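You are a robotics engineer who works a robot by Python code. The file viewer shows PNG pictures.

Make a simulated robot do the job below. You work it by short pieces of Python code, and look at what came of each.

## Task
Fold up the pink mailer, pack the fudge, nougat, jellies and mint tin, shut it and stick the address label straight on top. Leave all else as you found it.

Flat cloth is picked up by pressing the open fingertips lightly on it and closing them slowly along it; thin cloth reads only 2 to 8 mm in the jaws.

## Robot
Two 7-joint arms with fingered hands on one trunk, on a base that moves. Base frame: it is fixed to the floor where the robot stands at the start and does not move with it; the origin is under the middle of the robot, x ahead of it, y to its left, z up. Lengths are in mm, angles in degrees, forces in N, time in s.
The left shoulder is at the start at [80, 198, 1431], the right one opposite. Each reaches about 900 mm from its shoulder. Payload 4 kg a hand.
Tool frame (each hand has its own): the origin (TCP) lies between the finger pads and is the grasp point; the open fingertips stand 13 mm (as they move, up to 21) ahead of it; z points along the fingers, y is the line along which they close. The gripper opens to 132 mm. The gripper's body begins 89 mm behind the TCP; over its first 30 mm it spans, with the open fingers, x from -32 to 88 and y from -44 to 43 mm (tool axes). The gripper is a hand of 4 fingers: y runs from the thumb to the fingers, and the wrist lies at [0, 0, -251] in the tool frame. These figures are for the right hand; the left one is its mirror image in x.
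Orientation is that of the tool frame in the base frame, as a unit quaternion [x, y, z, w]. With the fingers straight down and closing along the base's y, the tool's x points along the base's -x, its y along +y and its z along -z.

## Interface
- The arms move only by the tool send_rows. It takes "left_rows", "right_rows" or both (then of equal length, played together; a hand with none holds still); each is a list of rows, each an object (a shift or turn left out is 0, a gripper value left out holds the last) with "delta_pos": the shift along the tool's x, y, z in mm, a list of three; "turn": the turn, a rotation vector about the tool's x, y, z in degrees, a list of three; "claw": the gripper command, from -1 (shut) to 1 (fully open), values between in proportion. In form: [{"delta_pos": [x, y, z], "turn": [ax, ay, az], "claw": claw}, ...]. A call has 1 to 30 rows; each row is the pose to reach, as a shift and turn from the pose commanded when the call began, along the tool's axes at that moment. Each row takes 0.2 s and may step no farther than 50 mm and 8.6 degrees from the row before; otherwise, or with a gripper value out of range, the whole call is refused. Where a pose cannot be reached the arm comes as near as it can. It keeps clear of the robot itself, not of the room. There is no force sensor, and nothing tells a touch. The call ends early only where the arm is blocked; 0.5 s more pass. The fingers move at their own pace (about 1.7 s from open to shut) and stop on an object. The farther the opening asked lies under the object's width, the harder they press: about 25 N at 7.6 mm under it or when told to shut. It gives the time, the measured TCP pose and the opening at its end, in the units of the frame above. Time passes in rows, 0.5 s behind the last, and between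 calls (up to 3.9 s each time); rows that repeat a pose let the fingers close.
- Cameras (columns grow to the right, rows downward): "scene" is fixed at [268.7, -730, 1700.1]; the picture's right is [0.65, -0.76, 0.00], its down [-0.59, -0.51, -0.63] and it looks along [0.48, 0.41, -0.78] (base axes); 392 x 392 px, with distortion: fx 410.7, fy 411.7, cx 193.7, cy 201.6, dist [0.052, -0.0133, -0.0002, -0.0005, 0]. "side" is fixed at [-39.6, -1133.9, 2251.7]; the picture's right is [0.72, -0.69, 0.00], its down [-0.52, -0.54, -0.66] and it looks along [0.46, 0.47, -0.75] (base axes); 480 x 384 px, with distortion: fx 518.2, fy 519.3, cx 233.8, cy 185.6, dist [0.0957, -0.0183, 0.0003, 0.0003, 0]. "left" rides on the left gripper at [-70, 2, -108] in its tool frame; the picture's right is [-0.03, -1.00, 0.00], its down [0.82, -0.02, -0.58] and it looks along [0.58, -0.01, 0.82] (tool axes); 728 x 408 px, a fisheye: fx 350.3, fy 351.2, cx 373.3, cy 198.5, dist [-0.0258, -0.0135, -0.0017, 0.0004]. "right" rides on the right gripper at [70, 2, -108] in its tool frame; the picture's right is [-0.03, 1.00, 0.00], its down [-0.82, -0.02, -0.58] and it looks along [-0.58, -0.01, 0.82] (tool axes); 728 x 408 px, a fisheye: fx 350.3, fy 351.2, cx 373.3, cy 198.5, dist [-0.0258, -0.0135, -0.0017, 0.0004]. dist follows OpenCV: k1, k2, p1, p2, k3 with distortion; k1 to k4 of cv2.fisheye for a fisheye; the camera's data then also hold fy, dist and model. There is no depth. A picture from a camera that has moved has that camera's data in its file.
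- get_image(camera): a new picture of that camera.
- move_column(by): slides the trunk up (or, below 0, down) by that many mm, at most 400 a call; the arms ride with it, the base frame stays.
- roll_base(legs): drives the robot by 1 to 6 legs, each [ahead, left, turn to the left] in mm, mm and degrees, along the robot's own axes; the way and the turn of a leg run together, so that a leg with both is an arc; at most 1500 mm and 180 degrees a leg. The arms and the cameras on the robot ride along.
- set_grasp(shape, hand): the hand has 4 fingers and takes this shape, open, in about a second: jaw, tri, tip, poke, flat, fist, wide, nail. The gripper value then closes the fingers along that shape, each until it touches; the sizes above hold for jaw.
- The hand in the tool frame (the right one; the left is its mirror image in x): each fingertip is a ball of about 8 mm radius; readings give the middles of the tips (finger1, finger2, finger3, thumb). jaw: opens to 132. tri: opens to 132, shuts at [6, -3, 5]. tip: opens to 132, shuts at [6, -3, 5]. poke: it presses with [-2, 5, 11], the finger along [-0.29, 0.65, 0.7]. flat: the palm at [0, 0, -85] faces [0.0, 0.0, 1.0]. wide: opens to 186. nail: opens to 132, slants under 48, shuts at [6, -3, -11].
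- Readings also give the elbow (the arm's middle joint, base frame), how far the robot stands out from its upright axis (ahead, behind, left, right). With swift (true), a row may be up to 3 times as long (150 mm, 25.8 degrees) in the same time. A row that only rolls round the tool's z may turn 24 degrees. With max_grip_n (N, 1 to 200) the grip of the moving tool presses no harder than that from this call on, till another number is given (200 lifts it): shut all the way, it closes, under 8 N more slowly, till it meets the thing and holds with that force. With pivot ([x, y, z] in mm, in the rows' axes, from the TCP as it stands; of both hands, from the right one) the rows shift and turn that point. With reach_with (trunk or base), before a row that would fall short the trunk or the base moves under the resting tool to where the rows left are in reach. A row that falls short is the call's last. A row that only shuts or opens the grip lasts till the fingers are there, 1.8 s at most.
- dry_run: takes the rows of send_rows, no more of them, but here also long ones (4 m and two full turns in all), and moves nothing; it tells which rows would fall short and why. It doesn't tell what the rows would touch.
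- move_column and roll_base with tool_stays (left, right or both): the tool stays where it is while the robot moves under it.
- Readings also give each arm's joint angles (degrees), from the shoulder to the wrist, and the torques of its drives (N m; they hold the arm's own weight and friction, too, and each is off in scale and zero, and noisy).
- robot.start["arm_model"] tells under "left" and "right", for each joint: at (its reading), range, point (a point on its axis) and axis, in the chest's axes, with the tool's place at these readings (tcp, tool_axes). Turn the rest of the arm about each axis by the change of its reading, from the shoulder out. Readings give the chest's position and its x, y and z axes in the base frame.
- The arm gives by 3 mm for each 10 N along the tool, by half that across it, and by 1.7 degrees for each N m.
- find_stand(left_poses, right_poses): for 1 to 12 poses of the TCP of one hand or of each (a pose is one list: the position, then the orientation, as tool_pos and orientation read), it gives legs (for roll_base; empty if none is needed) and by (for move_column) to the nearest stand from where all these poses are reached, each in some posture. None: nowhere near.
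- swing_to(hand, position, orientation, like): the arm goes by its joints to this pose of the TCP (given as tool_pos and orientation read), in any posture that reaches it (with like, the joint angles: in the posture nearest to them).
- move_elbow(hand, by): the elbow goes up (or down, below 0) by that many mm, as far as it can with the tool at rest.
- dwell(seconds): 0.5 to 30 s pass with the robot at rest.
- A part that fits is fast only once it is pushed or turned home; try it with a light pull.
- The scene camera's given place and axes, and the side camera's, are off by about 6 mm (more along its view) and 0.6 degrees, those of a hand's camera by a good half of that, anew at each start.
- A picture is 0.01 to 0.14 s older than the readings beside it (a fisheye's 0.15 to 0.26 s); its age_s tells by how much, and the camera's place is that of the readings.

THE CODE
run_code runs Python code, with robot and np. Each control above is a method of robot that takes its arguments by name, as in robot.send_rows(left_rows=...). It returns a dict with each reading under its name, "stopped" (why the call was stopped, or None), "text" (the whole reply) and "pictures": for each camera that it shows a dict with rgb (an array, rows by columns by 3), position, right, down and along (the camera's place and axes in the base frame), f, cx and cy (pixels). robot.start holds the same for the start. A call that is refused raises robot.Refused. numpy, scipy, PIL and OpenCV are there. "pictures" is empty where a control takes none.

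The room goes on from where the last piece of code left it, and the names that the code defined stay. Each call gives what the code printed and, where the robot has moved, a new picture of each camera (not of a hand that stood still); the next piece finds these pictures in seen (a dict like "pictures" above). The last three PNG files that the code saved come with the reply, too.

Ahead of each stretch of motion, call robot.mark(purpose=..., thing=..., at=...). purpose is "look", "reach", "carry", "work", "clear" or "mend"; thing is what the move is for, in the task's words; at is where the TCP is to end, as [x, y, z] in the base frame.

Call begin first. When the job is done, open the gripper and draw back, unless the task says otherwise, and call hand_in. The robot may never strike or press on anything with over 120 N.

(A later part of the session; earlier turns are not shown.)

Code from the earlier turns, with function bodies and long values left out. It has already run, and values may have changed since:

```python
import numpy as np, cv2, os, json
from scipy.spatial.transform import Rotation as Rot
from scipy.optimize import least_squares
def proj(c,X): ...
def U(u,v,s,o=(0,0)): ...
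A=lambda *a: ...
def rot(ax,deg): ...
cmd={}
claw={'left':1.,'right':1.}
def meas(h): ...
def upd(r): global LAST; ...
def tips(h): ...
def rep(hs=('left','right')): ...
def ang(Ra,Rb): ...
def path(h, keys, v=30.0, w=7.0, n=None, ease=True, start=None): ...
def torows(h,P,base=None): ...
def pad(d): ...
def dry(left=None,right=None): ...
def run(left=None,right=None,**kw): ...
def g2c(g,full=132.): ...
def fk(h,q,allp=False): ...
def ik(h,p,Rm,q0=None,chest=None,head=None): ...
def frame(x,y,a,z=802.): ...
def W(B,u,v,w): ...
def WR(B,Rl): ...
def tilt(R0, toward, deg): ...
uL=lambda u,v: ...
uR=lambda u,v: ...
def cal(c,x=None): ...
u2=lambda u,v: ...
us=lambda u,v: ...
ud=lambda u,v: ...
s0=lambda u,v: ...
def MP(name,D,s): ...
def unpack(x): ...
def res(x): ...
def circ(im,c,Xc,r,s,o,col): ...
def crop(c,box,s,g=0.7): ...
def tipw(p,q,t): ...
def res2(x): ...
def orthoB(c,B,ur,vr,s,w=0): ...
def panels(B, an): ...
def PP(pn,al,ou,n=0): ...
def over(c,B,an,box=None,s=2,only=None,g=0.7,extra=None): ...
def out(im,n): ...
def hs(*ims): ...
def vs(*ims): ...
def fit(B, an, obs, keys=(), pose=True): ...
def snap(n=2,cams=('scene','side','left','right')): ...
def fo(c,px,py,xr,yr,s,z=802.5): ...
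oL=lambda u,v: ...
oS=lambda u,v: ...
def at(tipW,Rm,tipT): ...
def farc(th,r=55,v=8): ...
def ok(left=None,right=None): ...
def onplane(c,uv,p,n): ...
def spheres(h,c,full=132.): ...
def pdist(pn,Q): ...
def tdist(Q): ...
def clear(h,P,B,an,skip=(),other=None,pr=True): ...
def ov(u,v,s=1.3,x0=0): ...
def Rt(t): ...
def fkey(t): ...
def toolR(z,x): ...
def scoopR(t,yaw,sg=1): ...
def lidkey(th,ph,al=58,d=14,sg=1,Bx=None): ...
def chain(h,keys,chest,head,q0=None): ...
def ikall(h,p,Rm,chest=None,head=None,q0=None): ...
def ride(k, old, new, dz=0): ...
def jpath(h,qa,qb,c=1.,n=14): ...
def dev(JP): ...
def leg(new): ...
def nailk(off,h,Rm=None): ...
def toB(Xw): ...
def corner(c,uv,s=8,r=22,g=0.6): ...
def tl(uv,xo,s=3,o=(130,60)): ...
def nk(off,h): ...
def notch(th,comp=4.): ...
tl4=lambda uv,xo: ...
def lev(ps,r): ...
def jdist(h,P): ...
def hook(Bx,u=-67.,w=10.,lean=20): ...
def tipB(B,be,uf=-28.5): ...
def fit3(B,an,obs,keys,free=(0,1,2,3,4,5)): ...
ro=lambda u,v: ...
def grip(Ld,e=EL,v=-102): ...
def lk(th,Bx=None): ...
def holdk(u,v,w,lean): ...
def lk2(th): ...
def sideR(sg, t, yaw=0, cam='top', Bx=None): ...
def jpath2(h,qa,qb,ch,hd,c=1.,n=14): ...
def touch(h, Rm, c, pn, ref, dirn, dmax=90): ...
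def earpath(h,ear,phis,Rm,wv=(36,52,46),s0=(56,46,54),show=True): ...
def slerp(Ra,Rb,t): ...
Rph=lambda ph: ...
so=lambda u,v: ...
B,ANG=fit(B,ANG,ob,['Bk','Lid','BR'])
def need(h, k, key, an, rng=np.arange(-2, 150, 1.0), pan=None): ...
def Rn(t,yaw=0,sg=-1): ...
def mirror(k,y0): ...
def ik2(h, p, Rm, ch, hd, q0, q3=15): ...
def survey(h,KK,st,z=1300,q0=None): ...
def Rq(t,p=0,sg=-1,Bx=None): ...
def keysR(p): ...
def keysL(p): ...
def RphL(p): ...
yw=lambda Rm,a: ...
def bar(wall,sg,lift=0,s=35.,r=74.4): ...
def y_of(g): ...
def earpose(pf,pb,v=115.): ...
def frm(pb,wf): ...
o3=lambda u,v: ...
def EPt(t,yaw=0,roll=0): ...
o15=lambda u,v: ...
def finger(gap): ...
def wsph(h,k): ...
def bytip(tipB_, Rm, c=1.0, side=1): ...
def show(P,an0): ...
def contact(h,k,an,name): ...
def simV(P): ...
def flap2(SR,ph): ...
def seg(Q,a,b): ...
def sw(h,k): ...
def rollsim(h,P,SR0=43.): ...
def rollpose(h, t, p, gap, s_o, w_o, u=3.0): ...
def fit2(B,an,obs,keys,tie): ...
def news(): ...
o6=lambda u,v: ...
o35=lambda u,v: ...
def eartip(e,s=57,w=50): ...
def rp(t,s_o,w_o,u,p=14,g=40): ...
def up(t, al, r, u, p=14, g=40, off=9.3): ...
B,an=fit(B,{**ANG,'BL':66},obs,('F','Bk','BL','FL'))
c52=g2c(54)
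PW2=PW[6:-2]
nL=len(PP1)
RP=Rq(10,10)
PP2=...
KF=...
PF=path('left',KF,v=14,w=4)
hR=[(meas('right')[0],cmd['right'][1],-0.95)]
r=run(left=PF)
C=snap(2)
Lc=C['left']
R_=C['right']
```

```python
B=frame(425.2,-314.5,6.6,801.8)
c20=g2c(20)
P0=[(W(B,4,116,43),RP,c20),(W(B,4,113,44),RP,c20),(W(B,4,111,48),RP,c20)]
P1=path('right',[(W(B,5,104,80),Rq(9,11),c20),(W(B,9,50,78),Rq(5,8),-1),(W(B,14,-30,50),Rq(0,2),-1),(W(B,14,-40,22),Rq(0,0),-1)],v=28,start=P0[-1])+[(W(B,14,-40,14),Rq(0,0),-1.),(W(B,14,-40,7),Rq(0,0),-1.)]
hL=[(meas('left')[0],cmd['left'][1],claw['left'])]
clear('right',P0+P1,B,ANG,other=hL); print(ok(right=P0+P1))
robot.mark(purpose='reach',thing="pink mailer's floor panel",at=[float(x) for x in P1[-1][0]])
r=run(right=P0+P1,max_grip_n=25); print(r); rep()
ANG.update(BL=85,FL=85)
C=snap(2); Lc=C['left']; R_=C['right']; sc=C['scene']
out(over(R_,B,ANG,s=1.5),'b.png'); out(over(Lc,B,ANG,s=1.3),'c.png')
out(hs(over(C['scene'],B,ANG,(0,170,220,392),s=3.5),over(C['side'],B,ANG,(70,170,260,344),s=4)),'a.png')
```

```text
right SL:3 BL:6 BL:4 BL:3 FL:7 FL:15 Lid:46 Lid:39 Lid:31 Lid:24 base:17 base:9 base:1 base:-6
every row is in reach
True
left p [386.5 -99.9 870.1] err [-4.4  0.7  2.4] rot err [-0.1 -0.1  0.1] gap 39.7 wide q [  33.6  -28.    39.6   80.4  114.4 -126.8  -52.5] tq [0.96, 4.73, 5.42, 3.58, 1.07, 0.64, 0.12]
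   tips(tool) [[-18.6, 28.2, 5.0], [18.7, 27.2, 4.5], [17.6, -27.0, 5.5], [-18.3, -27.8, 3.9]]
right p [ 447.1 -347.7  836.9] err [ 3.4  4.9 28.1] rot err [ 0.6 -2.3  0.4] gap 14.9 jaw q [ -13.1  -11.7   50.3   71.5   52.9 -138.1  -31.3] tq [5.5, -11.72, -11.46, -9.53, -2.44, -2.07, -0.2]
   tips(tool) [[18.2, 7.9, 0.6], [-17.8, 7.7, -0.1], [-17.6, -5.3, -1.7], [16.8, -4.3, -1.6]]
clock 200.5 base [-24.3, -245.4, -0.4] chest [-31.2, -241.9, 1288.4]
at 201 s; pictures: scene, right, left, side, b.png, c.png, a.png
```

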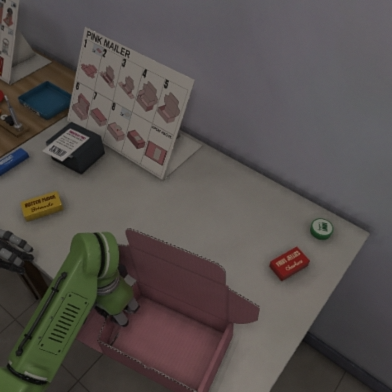

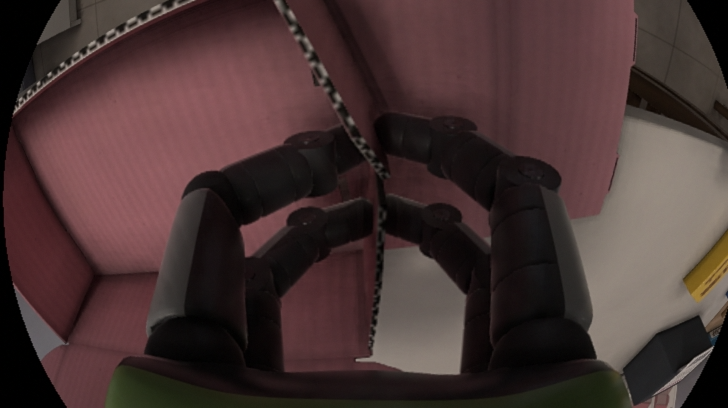

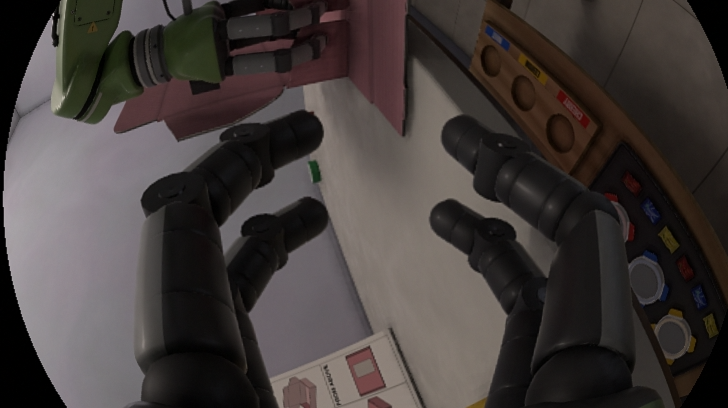

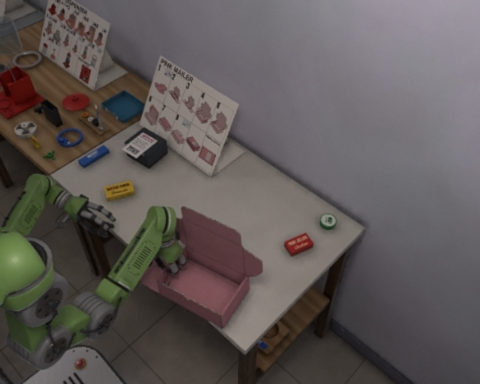

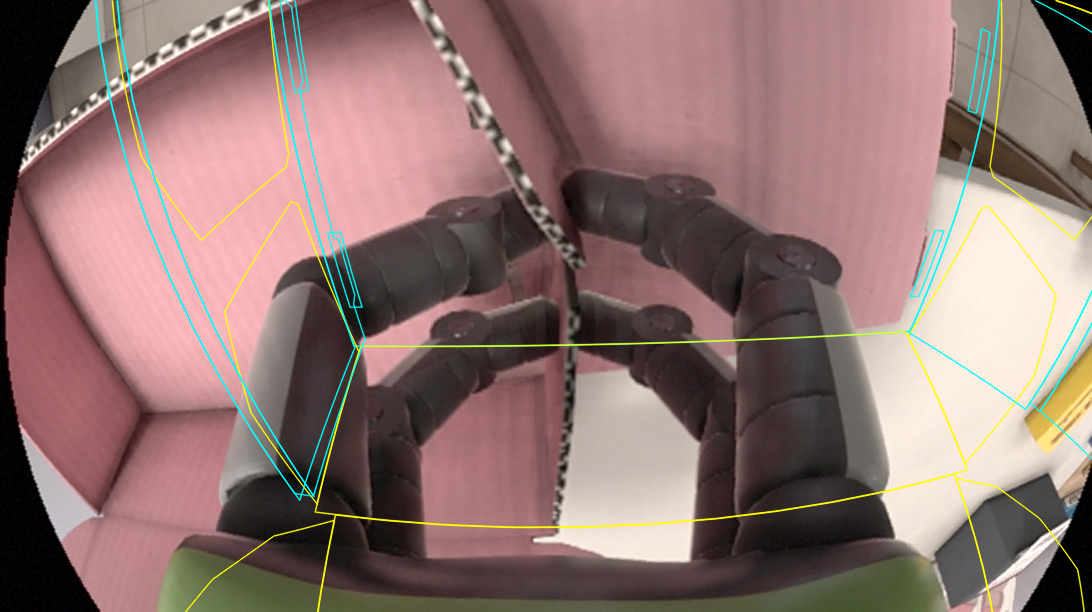

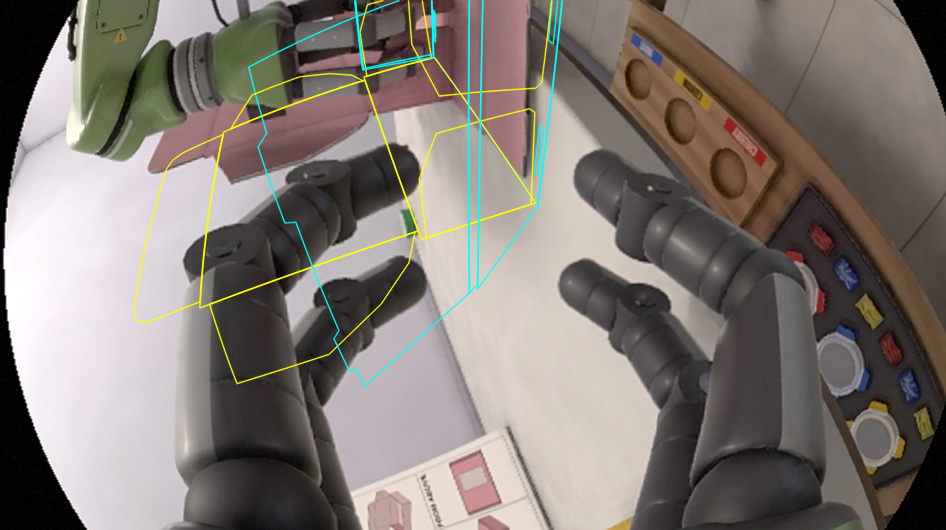

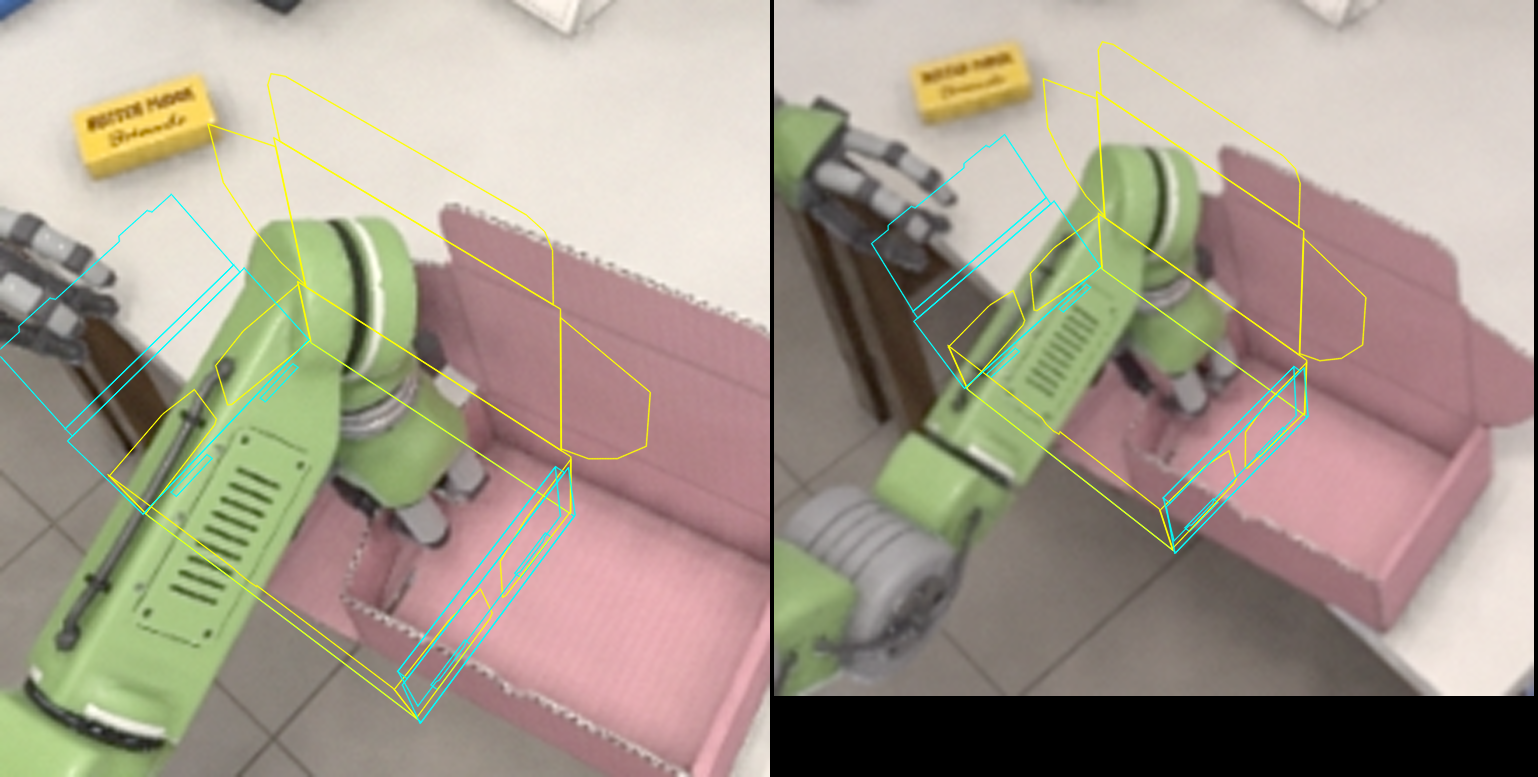

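```python
pr,Rr=cmd['right']
robot.mark(purpose='mend',thing='pink mailer',at=[float(x) for x in pr+A(2,2,27)])
r=run(right=[(pr+A(1,1,15),Rr,-1.),(pr+A(2,2,27),Rr,-1.)]); rep()
C=snap(2); Lc=C['left']; R_=C['right']; sc=C['scene']
out(crop(R_,(0,0,728,408),1.5),'b.png'); out(crop(Lc,(0,0,728,408),1.3),'c.png')
out(hs(crop(sc,(60,200,280,392),3.5),crop(C['side'],(120,180,290,344),4)),'a.png')
```

```text
left p [ 392.7 -101.2  867. ] err [ 1.8 -0.6 -0.7] rot err [0.  0.2 0.1] gap 39.7 wide q [  33.7  -28.2   40.    80.6  114.8 -127.2  -51.8] tq [1.53, 4.83, 5.28, 3.49, 1.18, 0.46, 0.11]
   tips(tool) [[-18.6, 28.2, 5.0], [18.7, 27.2, 4.5], [17.6, -27.0, 5.5], [-18.3, -27.8, 3.9]]
right p [ 447.2 -351.7  840.3] err [ 1.5 -1.1  4.5] rot err [ 0.3 -0.7  0.3] gap 13.1 jaw q [ -13.2  -11.6   51.5   71.4   56.4 -143.1  -27.6] tq [1.57, 3.44, 4.73, 2.3, -0.66, -0.88, -0.07]
   tips(tool) [[17.9, 6.8, 1.8], [-18.5, 6.5, 1.6], [-18.4, -6.3, 0.0], [17.0, -4.5, 0.8]]
clock 201.3 base [-24.2, -245.7, -0.4] chest [-24.4, -243.4, 1285.2]
at 201 s; pictures: scene, right, left, side, b.png, c.png, a.png
```

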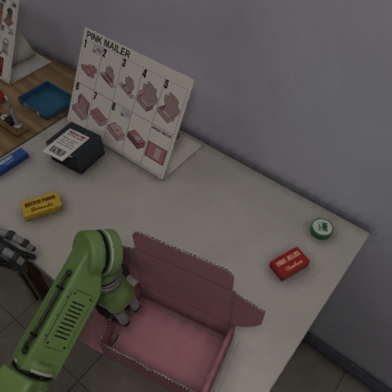

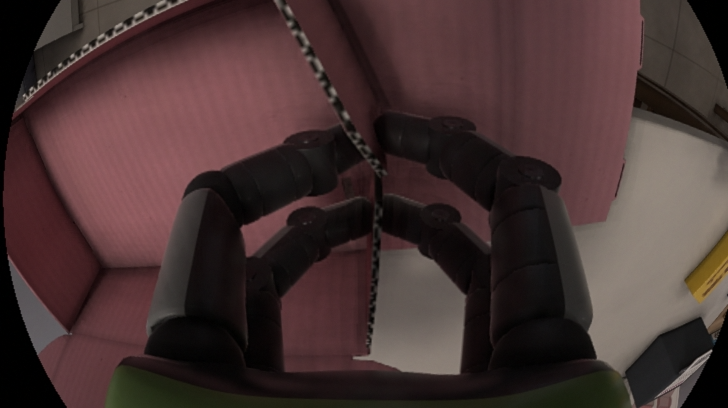

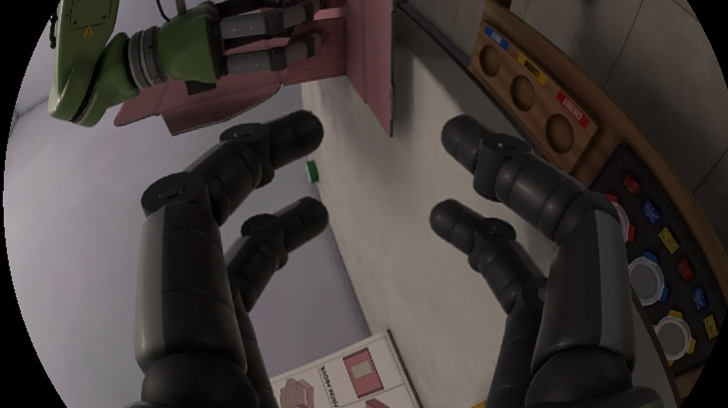

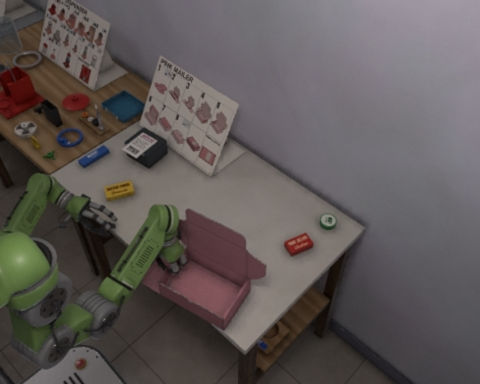

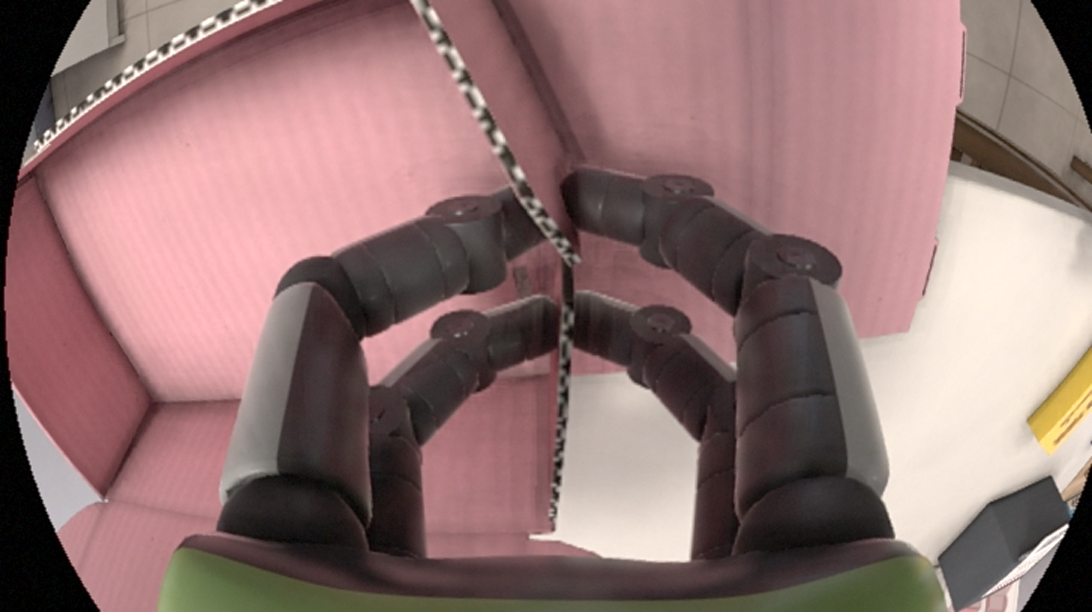

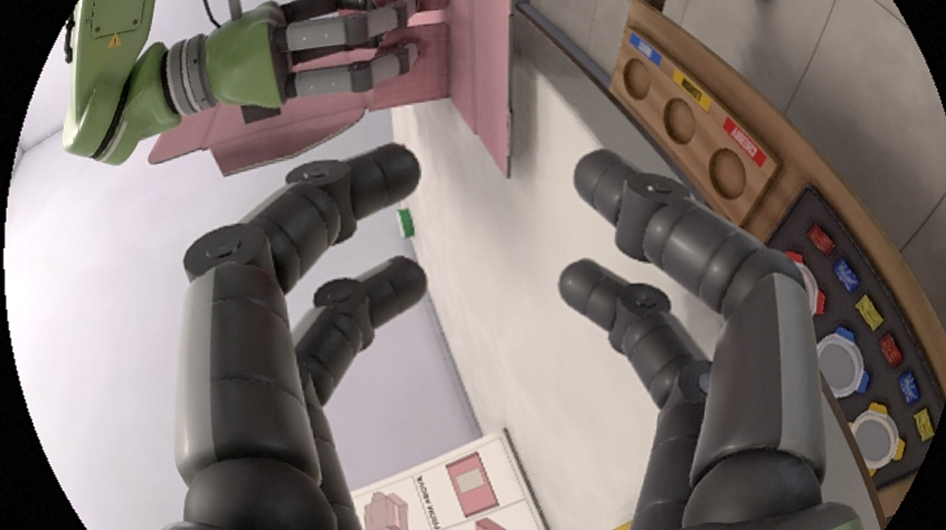

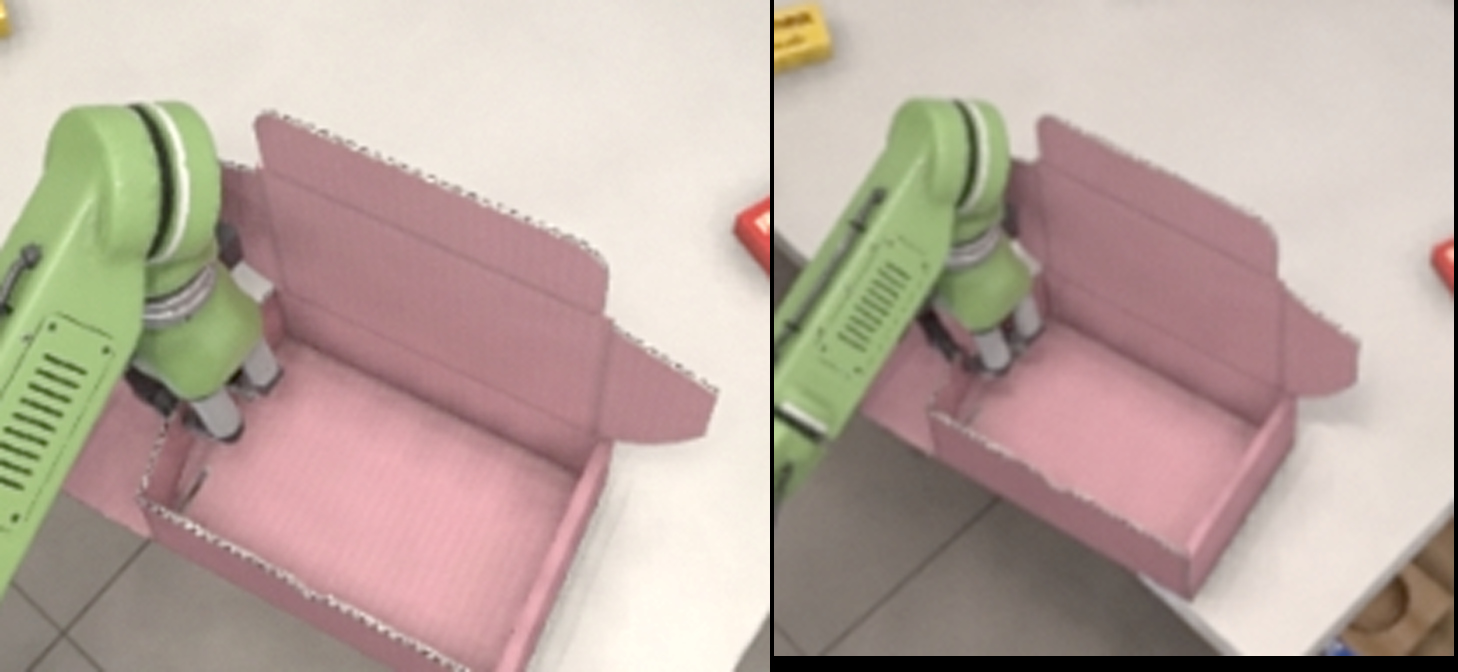

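```python
def fit6(B,an,obs,keys,tie=()):
    x0=np.r_[np.zeros(6),[an[k] for k in keys]]
    def mk(x):
        a2=dict(an); a2.update(zip(keys,x[6:]))
        for a,b in tie: a2[a]=a2[b]
        return (B[0]+x[:3],B[1]@Rot.from_rotvec(np.radians(x[3:6])).as_matrix()),a2
    def f(x):
        pn=panels(*mk(x)); return np.r_[np.concatenate([proj(cal(c),PP(pn[k],*q))-uv for c,uv,k,*q in obs]),(x-x0)*0.01]
    s=least_squares(f,x0,loss='soft_l1'); B2,a2=mk(s.x)
    print('fit',B2[0],'zyx',Rot.from_matrix(B2[1]).as_euler('ZYX',degrees=True),{k:round(float(a2[k]),1) for k in keys},'res',np.linalg.norm(s.fun[:2*len(obs)].reshape(-1,2),axis=1)); return B2,a2
oS=lambda u,v: U(u,v,3.5,(60,200)); oD=lambda u,v: U(u-774,v,4,(120,180)); sd=C['side']
obs=[(sc,oS(717,391),'DR',121,61.5),(sc,oS(706,434),'DR',65,61.5),(sc,oS(141,497),'F',115,70.5),(sc,oS(287,335),'Bk',115,0),(sc,oS(607,440),'Bk',-115,71.5),
(sd,oD(1194,598),'SR',-77.5,0),(sd,oD(1297,440),'SR',77.5,0),(sd,oD(1188,555),'F',-115,70.5),(sd,oD(930,410),'F',115,70.5),(sd,oD(1359,343),'DR',121,61.5),(sd,oD(1052,318),'Bk',115,0),
(R_,o15(153,402),'Bk',-110,0),(R_,o15(105,502),'Bk',-112,71.5),(R_,o15(555,535),'Bk',115,71.5),(R_,o15(908,331),'IL',71,69),(R_,o15(578,262),'FL',53,72),
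(Lc,ov(508,176),'IL',71,69),(Lc,ov(450,97),'SL',77.5,0),(Lc,ov(224,175),'DL',121,61.5)]
B6,an=fit6(frame(478,-462,17,801.8),{**ANG,'SL':8,'TL':0,'IL':0},obs,('F','Bk','FL','SL','IL'),[('TL','IL')])
out(over(R_,B6,an,s=1.5),'b.png'); out(over(Lc,B6,an,s=1.3),'c.png')
out(hs(over(sc,B6,an,(60,200,280,392),3.5),over(sd,B6,an,(120,180,290,344),4)),'a.png')
print([np.round((t-B6[0])@B6[1],1) for t in tips('right')])
```

```text
fit [ 475.2 -478.2  808.4] zyx [14.4  1.7 -0.7] {'F': 88.0, 'Bk': 93.1, 'FL': 73.3, 'SL': 10.6, 'IL': -6.5} res [0.1 0.5 1.  0.5 1.2 0.5 0.4 1.4 1.  1.  1.  3.1 2.6 5.1 3.8 0.2 2.  3.7 4.1]
[array([-13.3, 138.2,  31.1]), array([ 22.7, 133.1,  32.8]), array([ 20.8, 120.4,  34.1]), array([-14. , 126.8,  32. ])]
at 201 s; pictures: b.png, c.png, a.png
```

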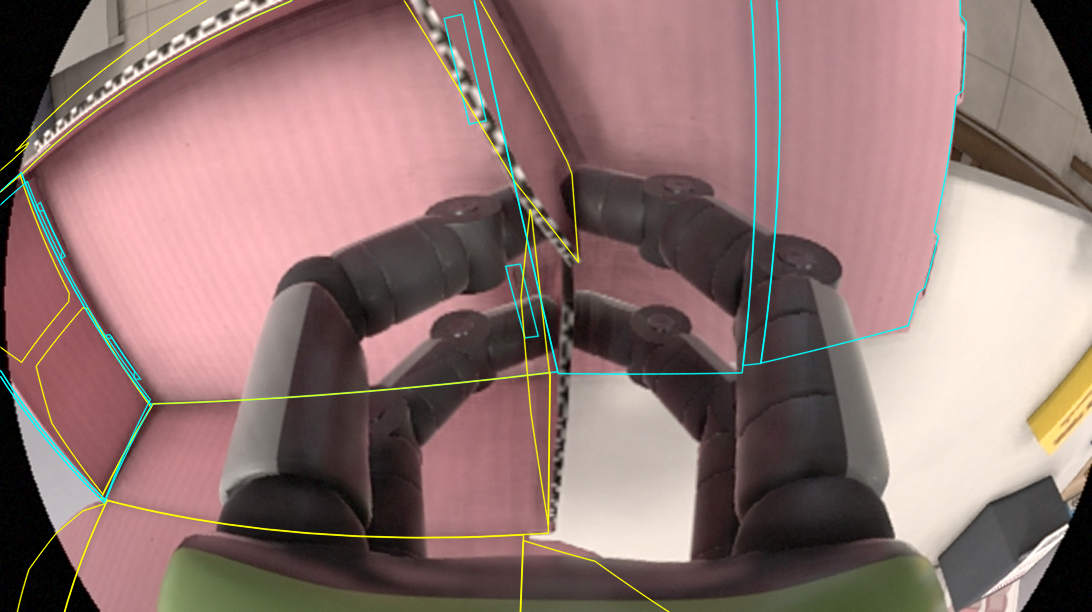

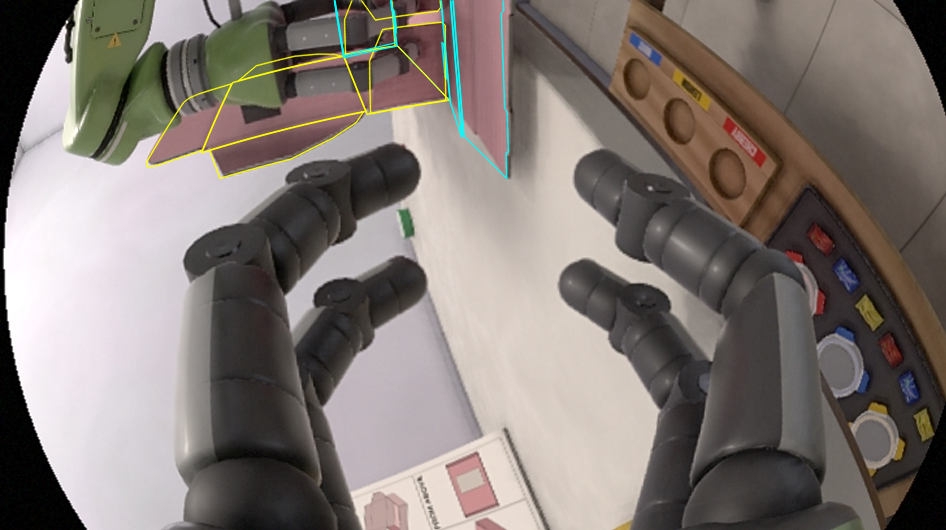

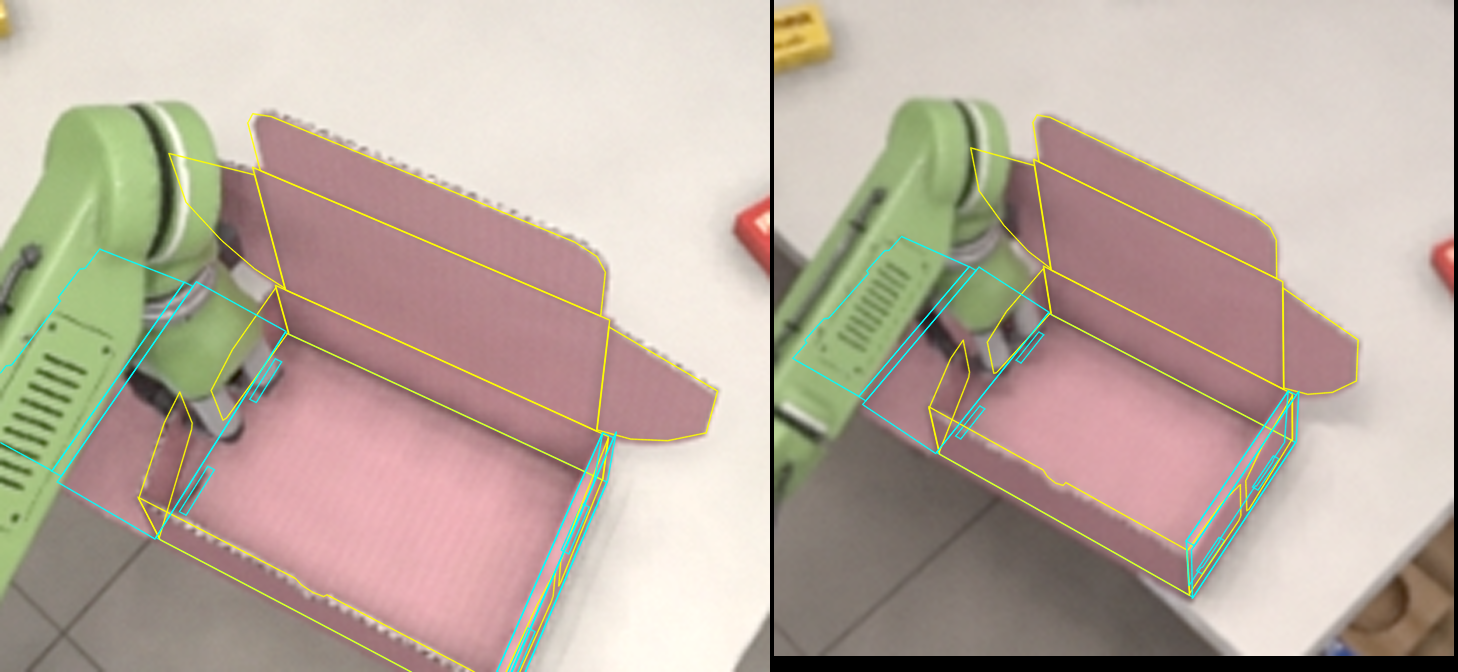

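```python
B=frame(475.2,-478.2,14.4,801.8); ANG.update(SL=10,TL=0,IL=0,BL=70,FL=78,Bk=85,F=86)
pr,Rr=cmd['right']; c44r=g2c(46)
robot.mark(purpose='mend',thing="pink mailer's left ears",at=[float(x) for x in W(B,4,117,43)])
r=run(right=[(pr+A(0,0,4),Rr,-1.)]); r=run(right=[(pr+A(0,0,4),Rr,c44r)]); rep(('right',))
C=snap(2); Lc=C['left']; R_=C['right']; sc=C['scene']; sd=C['side']
out(over(R_,B,ANG,s=1.5),'b.png'); out(over(Lc,B,ANG,s=1.3),'c.png')
out(hs(over(sc,B,ANG,(60,200,280,392),3.5),over(sd,B,ANG,(120,180,290,344),4)),'a.png')
```

```text
right p [ 445.6 -350.7  839.5] err [-0.1 -0.1 -0.3] rot err [-0.1 -0.1  0.3] gap 46.0 jaw q [ -13.4  -11.6   51.6   70.9   56.4 -143.4  -27.2] tq [0.66, 9.13, 10.79, 7.13, 0.14, 0.07, -0.07]
   tips(tool) [[17.7, 29.9, 4.7], [-17.9, 30.3, 4.6], [-18.1, -29.7, 5.0], [18.2, -29.5, 4.9]]
clock 203.4 base [-24.4, -245.5, -0.4] chest [-24.1, -243.6, 1285.7]
at 203 s; pictures: scene, right, side, b.png, c.png, a.png
```

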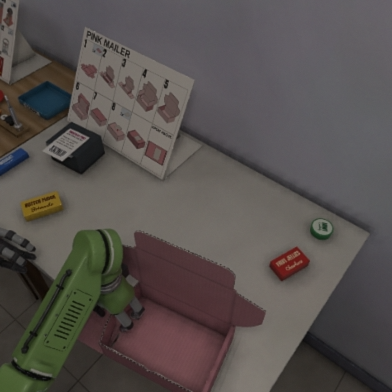

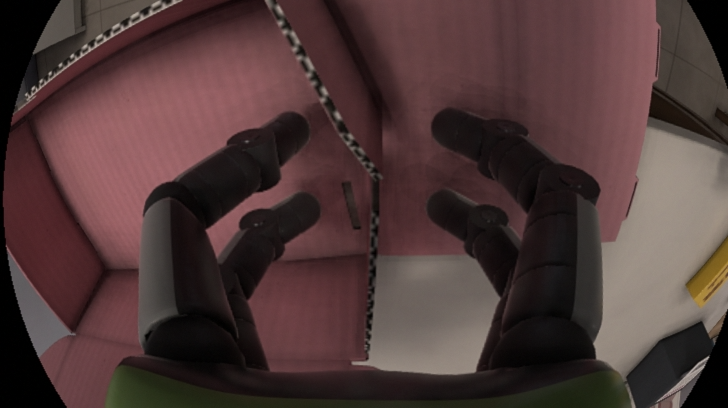

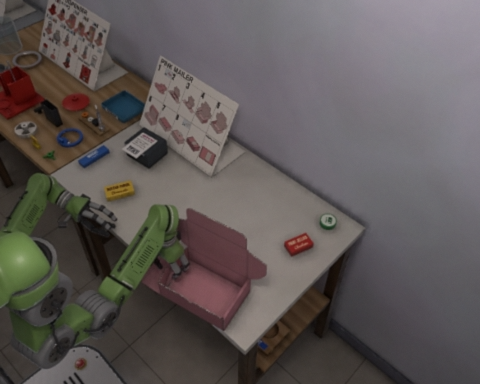

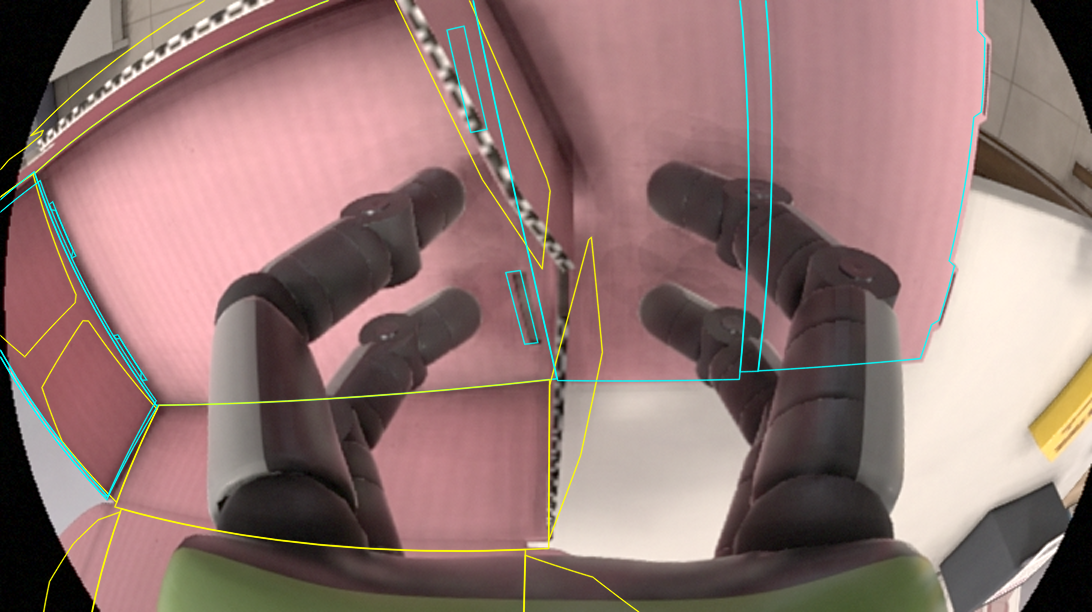

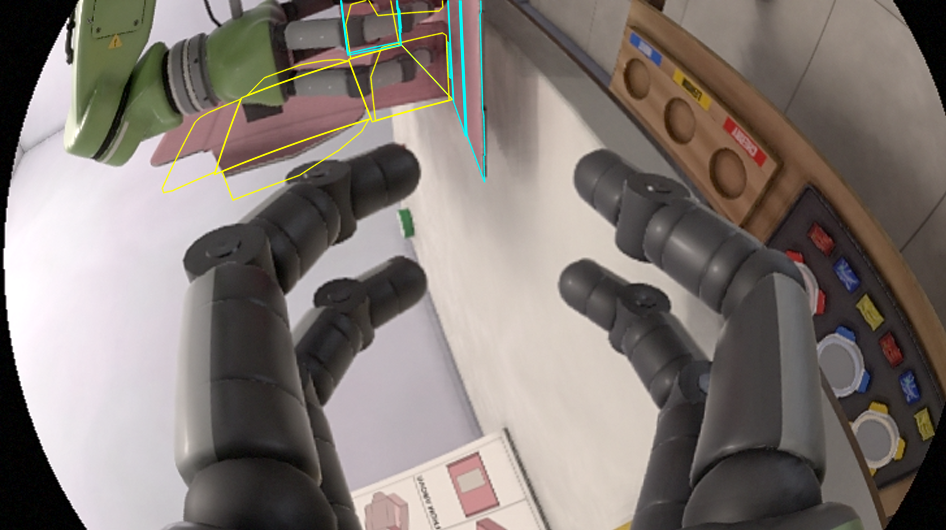

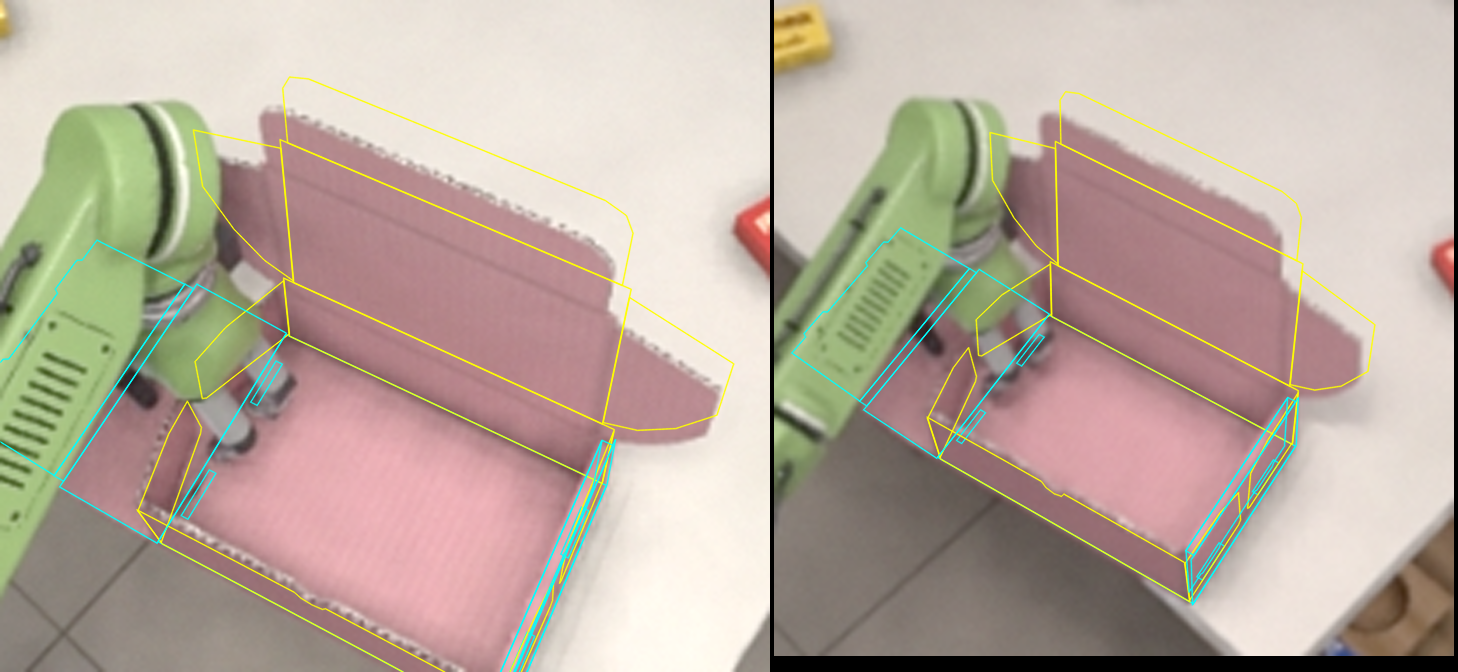

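```python
CN=snap(2)
out(hs(crop(CN['scene'],(0,0,392,392),2.2),crop(CN['side'],(80,40,440,384),2.4)),'a.png')
out(over(CN['right'],B,ANG,s=2),'b.png')
out(over(CN['left'],B,ANG,s=2),'c.png')
```

```text
at 203 s; pictures: a.png, b.png, c.png
```

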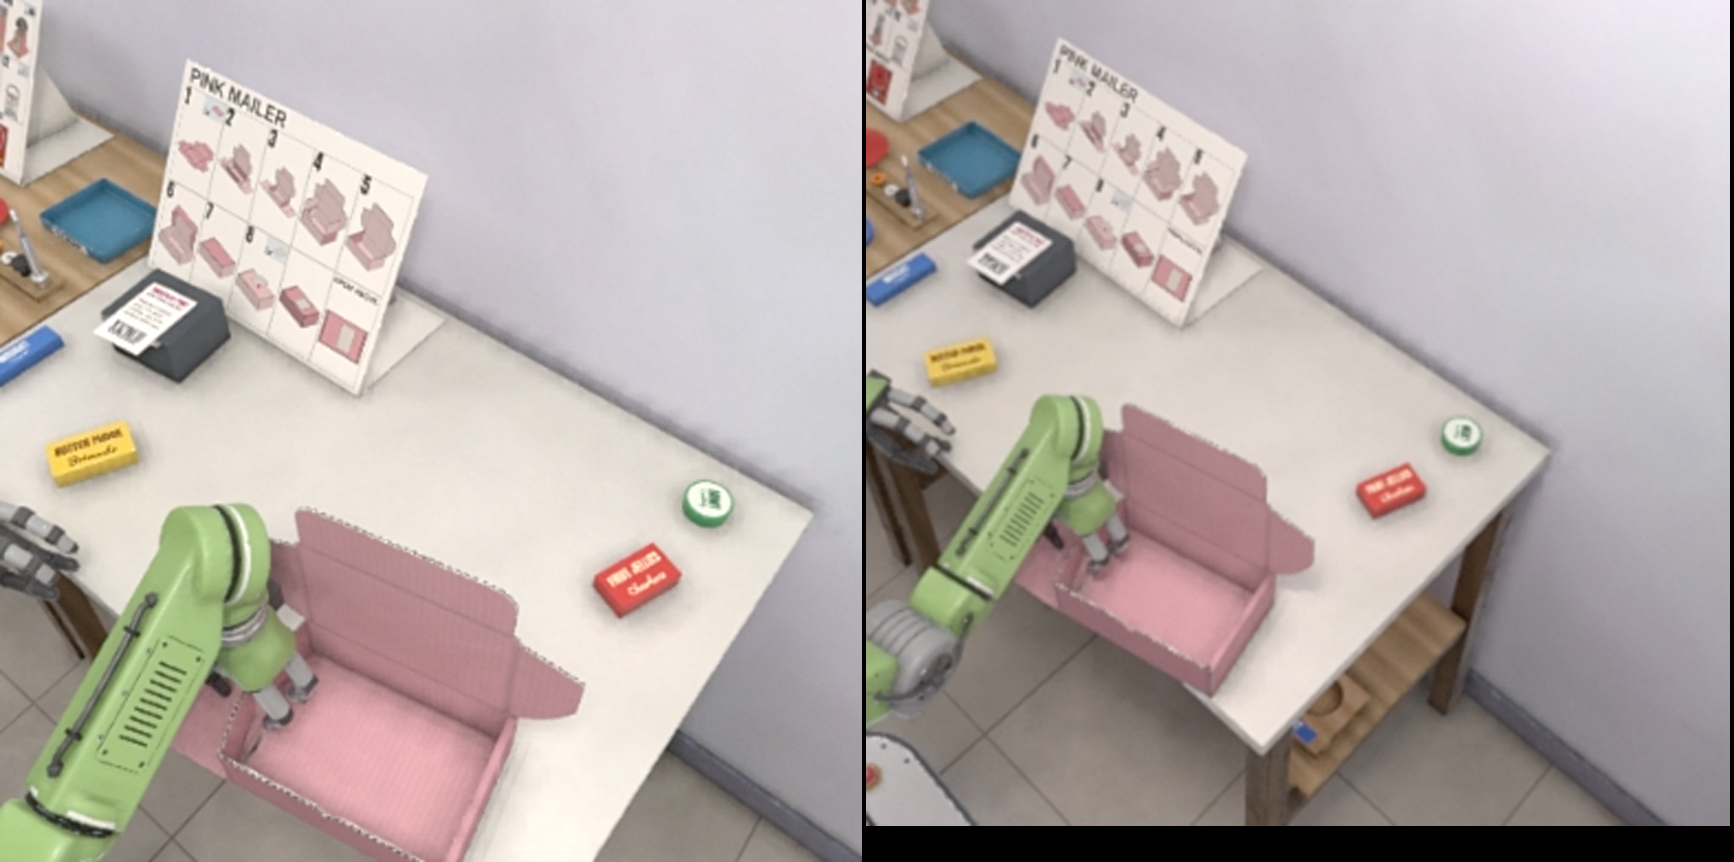

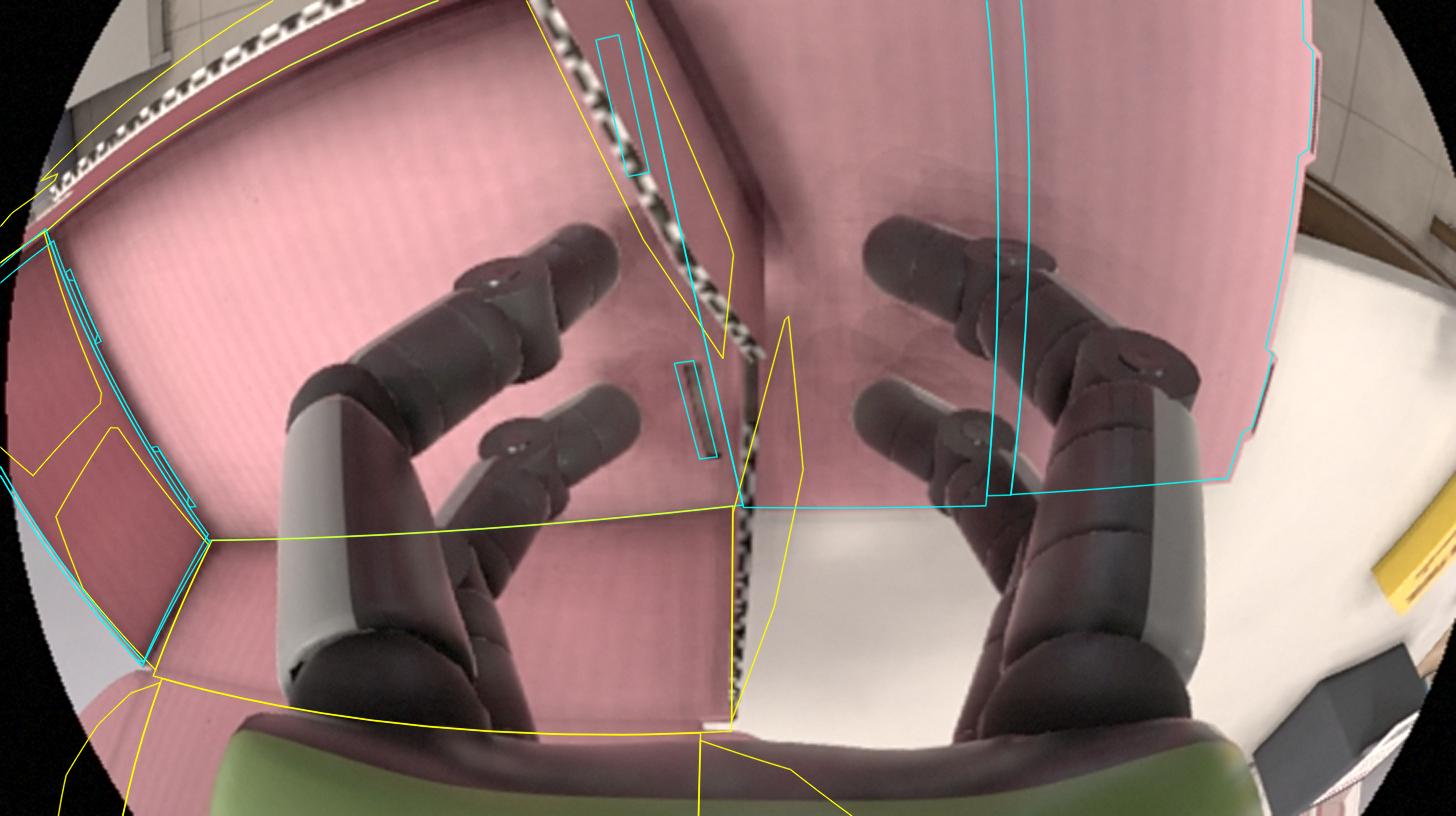

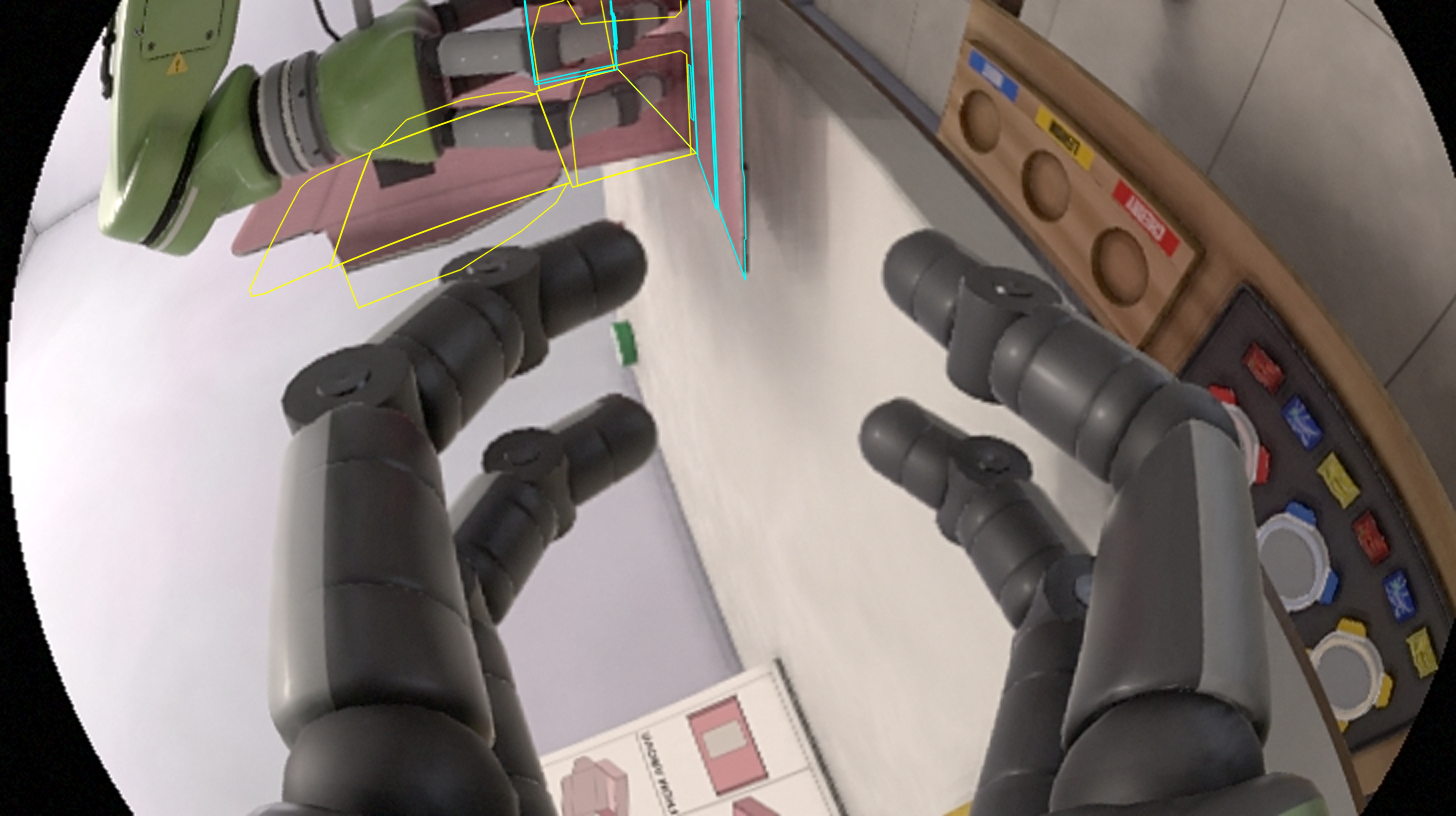

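```python
rep()
an=dict(ANG); an.update(F=89,Bk=92,BL=79,FL=74,SL=9.5)
out(over(CN['right'],B,an,s=2),'b.png')
out(hs(over(CN['scene'],B,an,(60,200,290,392),4),over(CN['side'],B,an,(130,190,290,340),5)),'a.png')
out(over(CN['left'],B,an,(80,0,480,200),4),'c.png')
print(toB(tips('right'))); print(toB(tips('left')))
```

```text
left p [ 392.4 -101.1  867.1] err [ 1.5 -0.5 -0.6] rot err [0.  0.2 0.2] gap 39.7 wide q [  33.8  -28.2   40.    80.6  114.8 -127.2  -51.9] tq [1.17, 4.21, 5.67, 3.64, 1.09, 0.52, 0.1]
   tips(tool) [[-18.6, 28.2, 5.0], [18.7, 27.2, 4.5], [17.6, -27.0, 5.5], [-18.3, -27.8, 3.9]]
right p [ 445.6 -350.7  839.5] err [-0.1 -0.1 -0.3] rot err [-0.1 -0.1  0.3] gap 46.0 jaw q [ -13.4  -11.6   51.6   70.9   56.4 -143.4  -27.2] tq [0.66, 9.13, 10.79, 7.13, 0.14, 0.07, -0.07]
   tips(tool) [[17.7, 29.9, 4.7], [-17.9, 30.3, 4.6], [-18.1, -29.7, 5.0], [18.2, -29.5, 4.9]]
clock 203.4 base [-24.4, -245.5, -0.4] chest [-24.1, -243.6, 1285.7]
[[-10.6 162.8  32.9]
 [ 24.8 158.5  33.1]
 [ 17.1  99.   32.8]
 [-18.9 104.   32.8]]
[[ -5.5 369.3  88.3]
 [ 31.5 373.8  90.7]
 [ 32.9 392.1  39.6]
 [ -2.9 390.3  36.5]]
at 203 s; pictures: b.png, a.png, c.png
```

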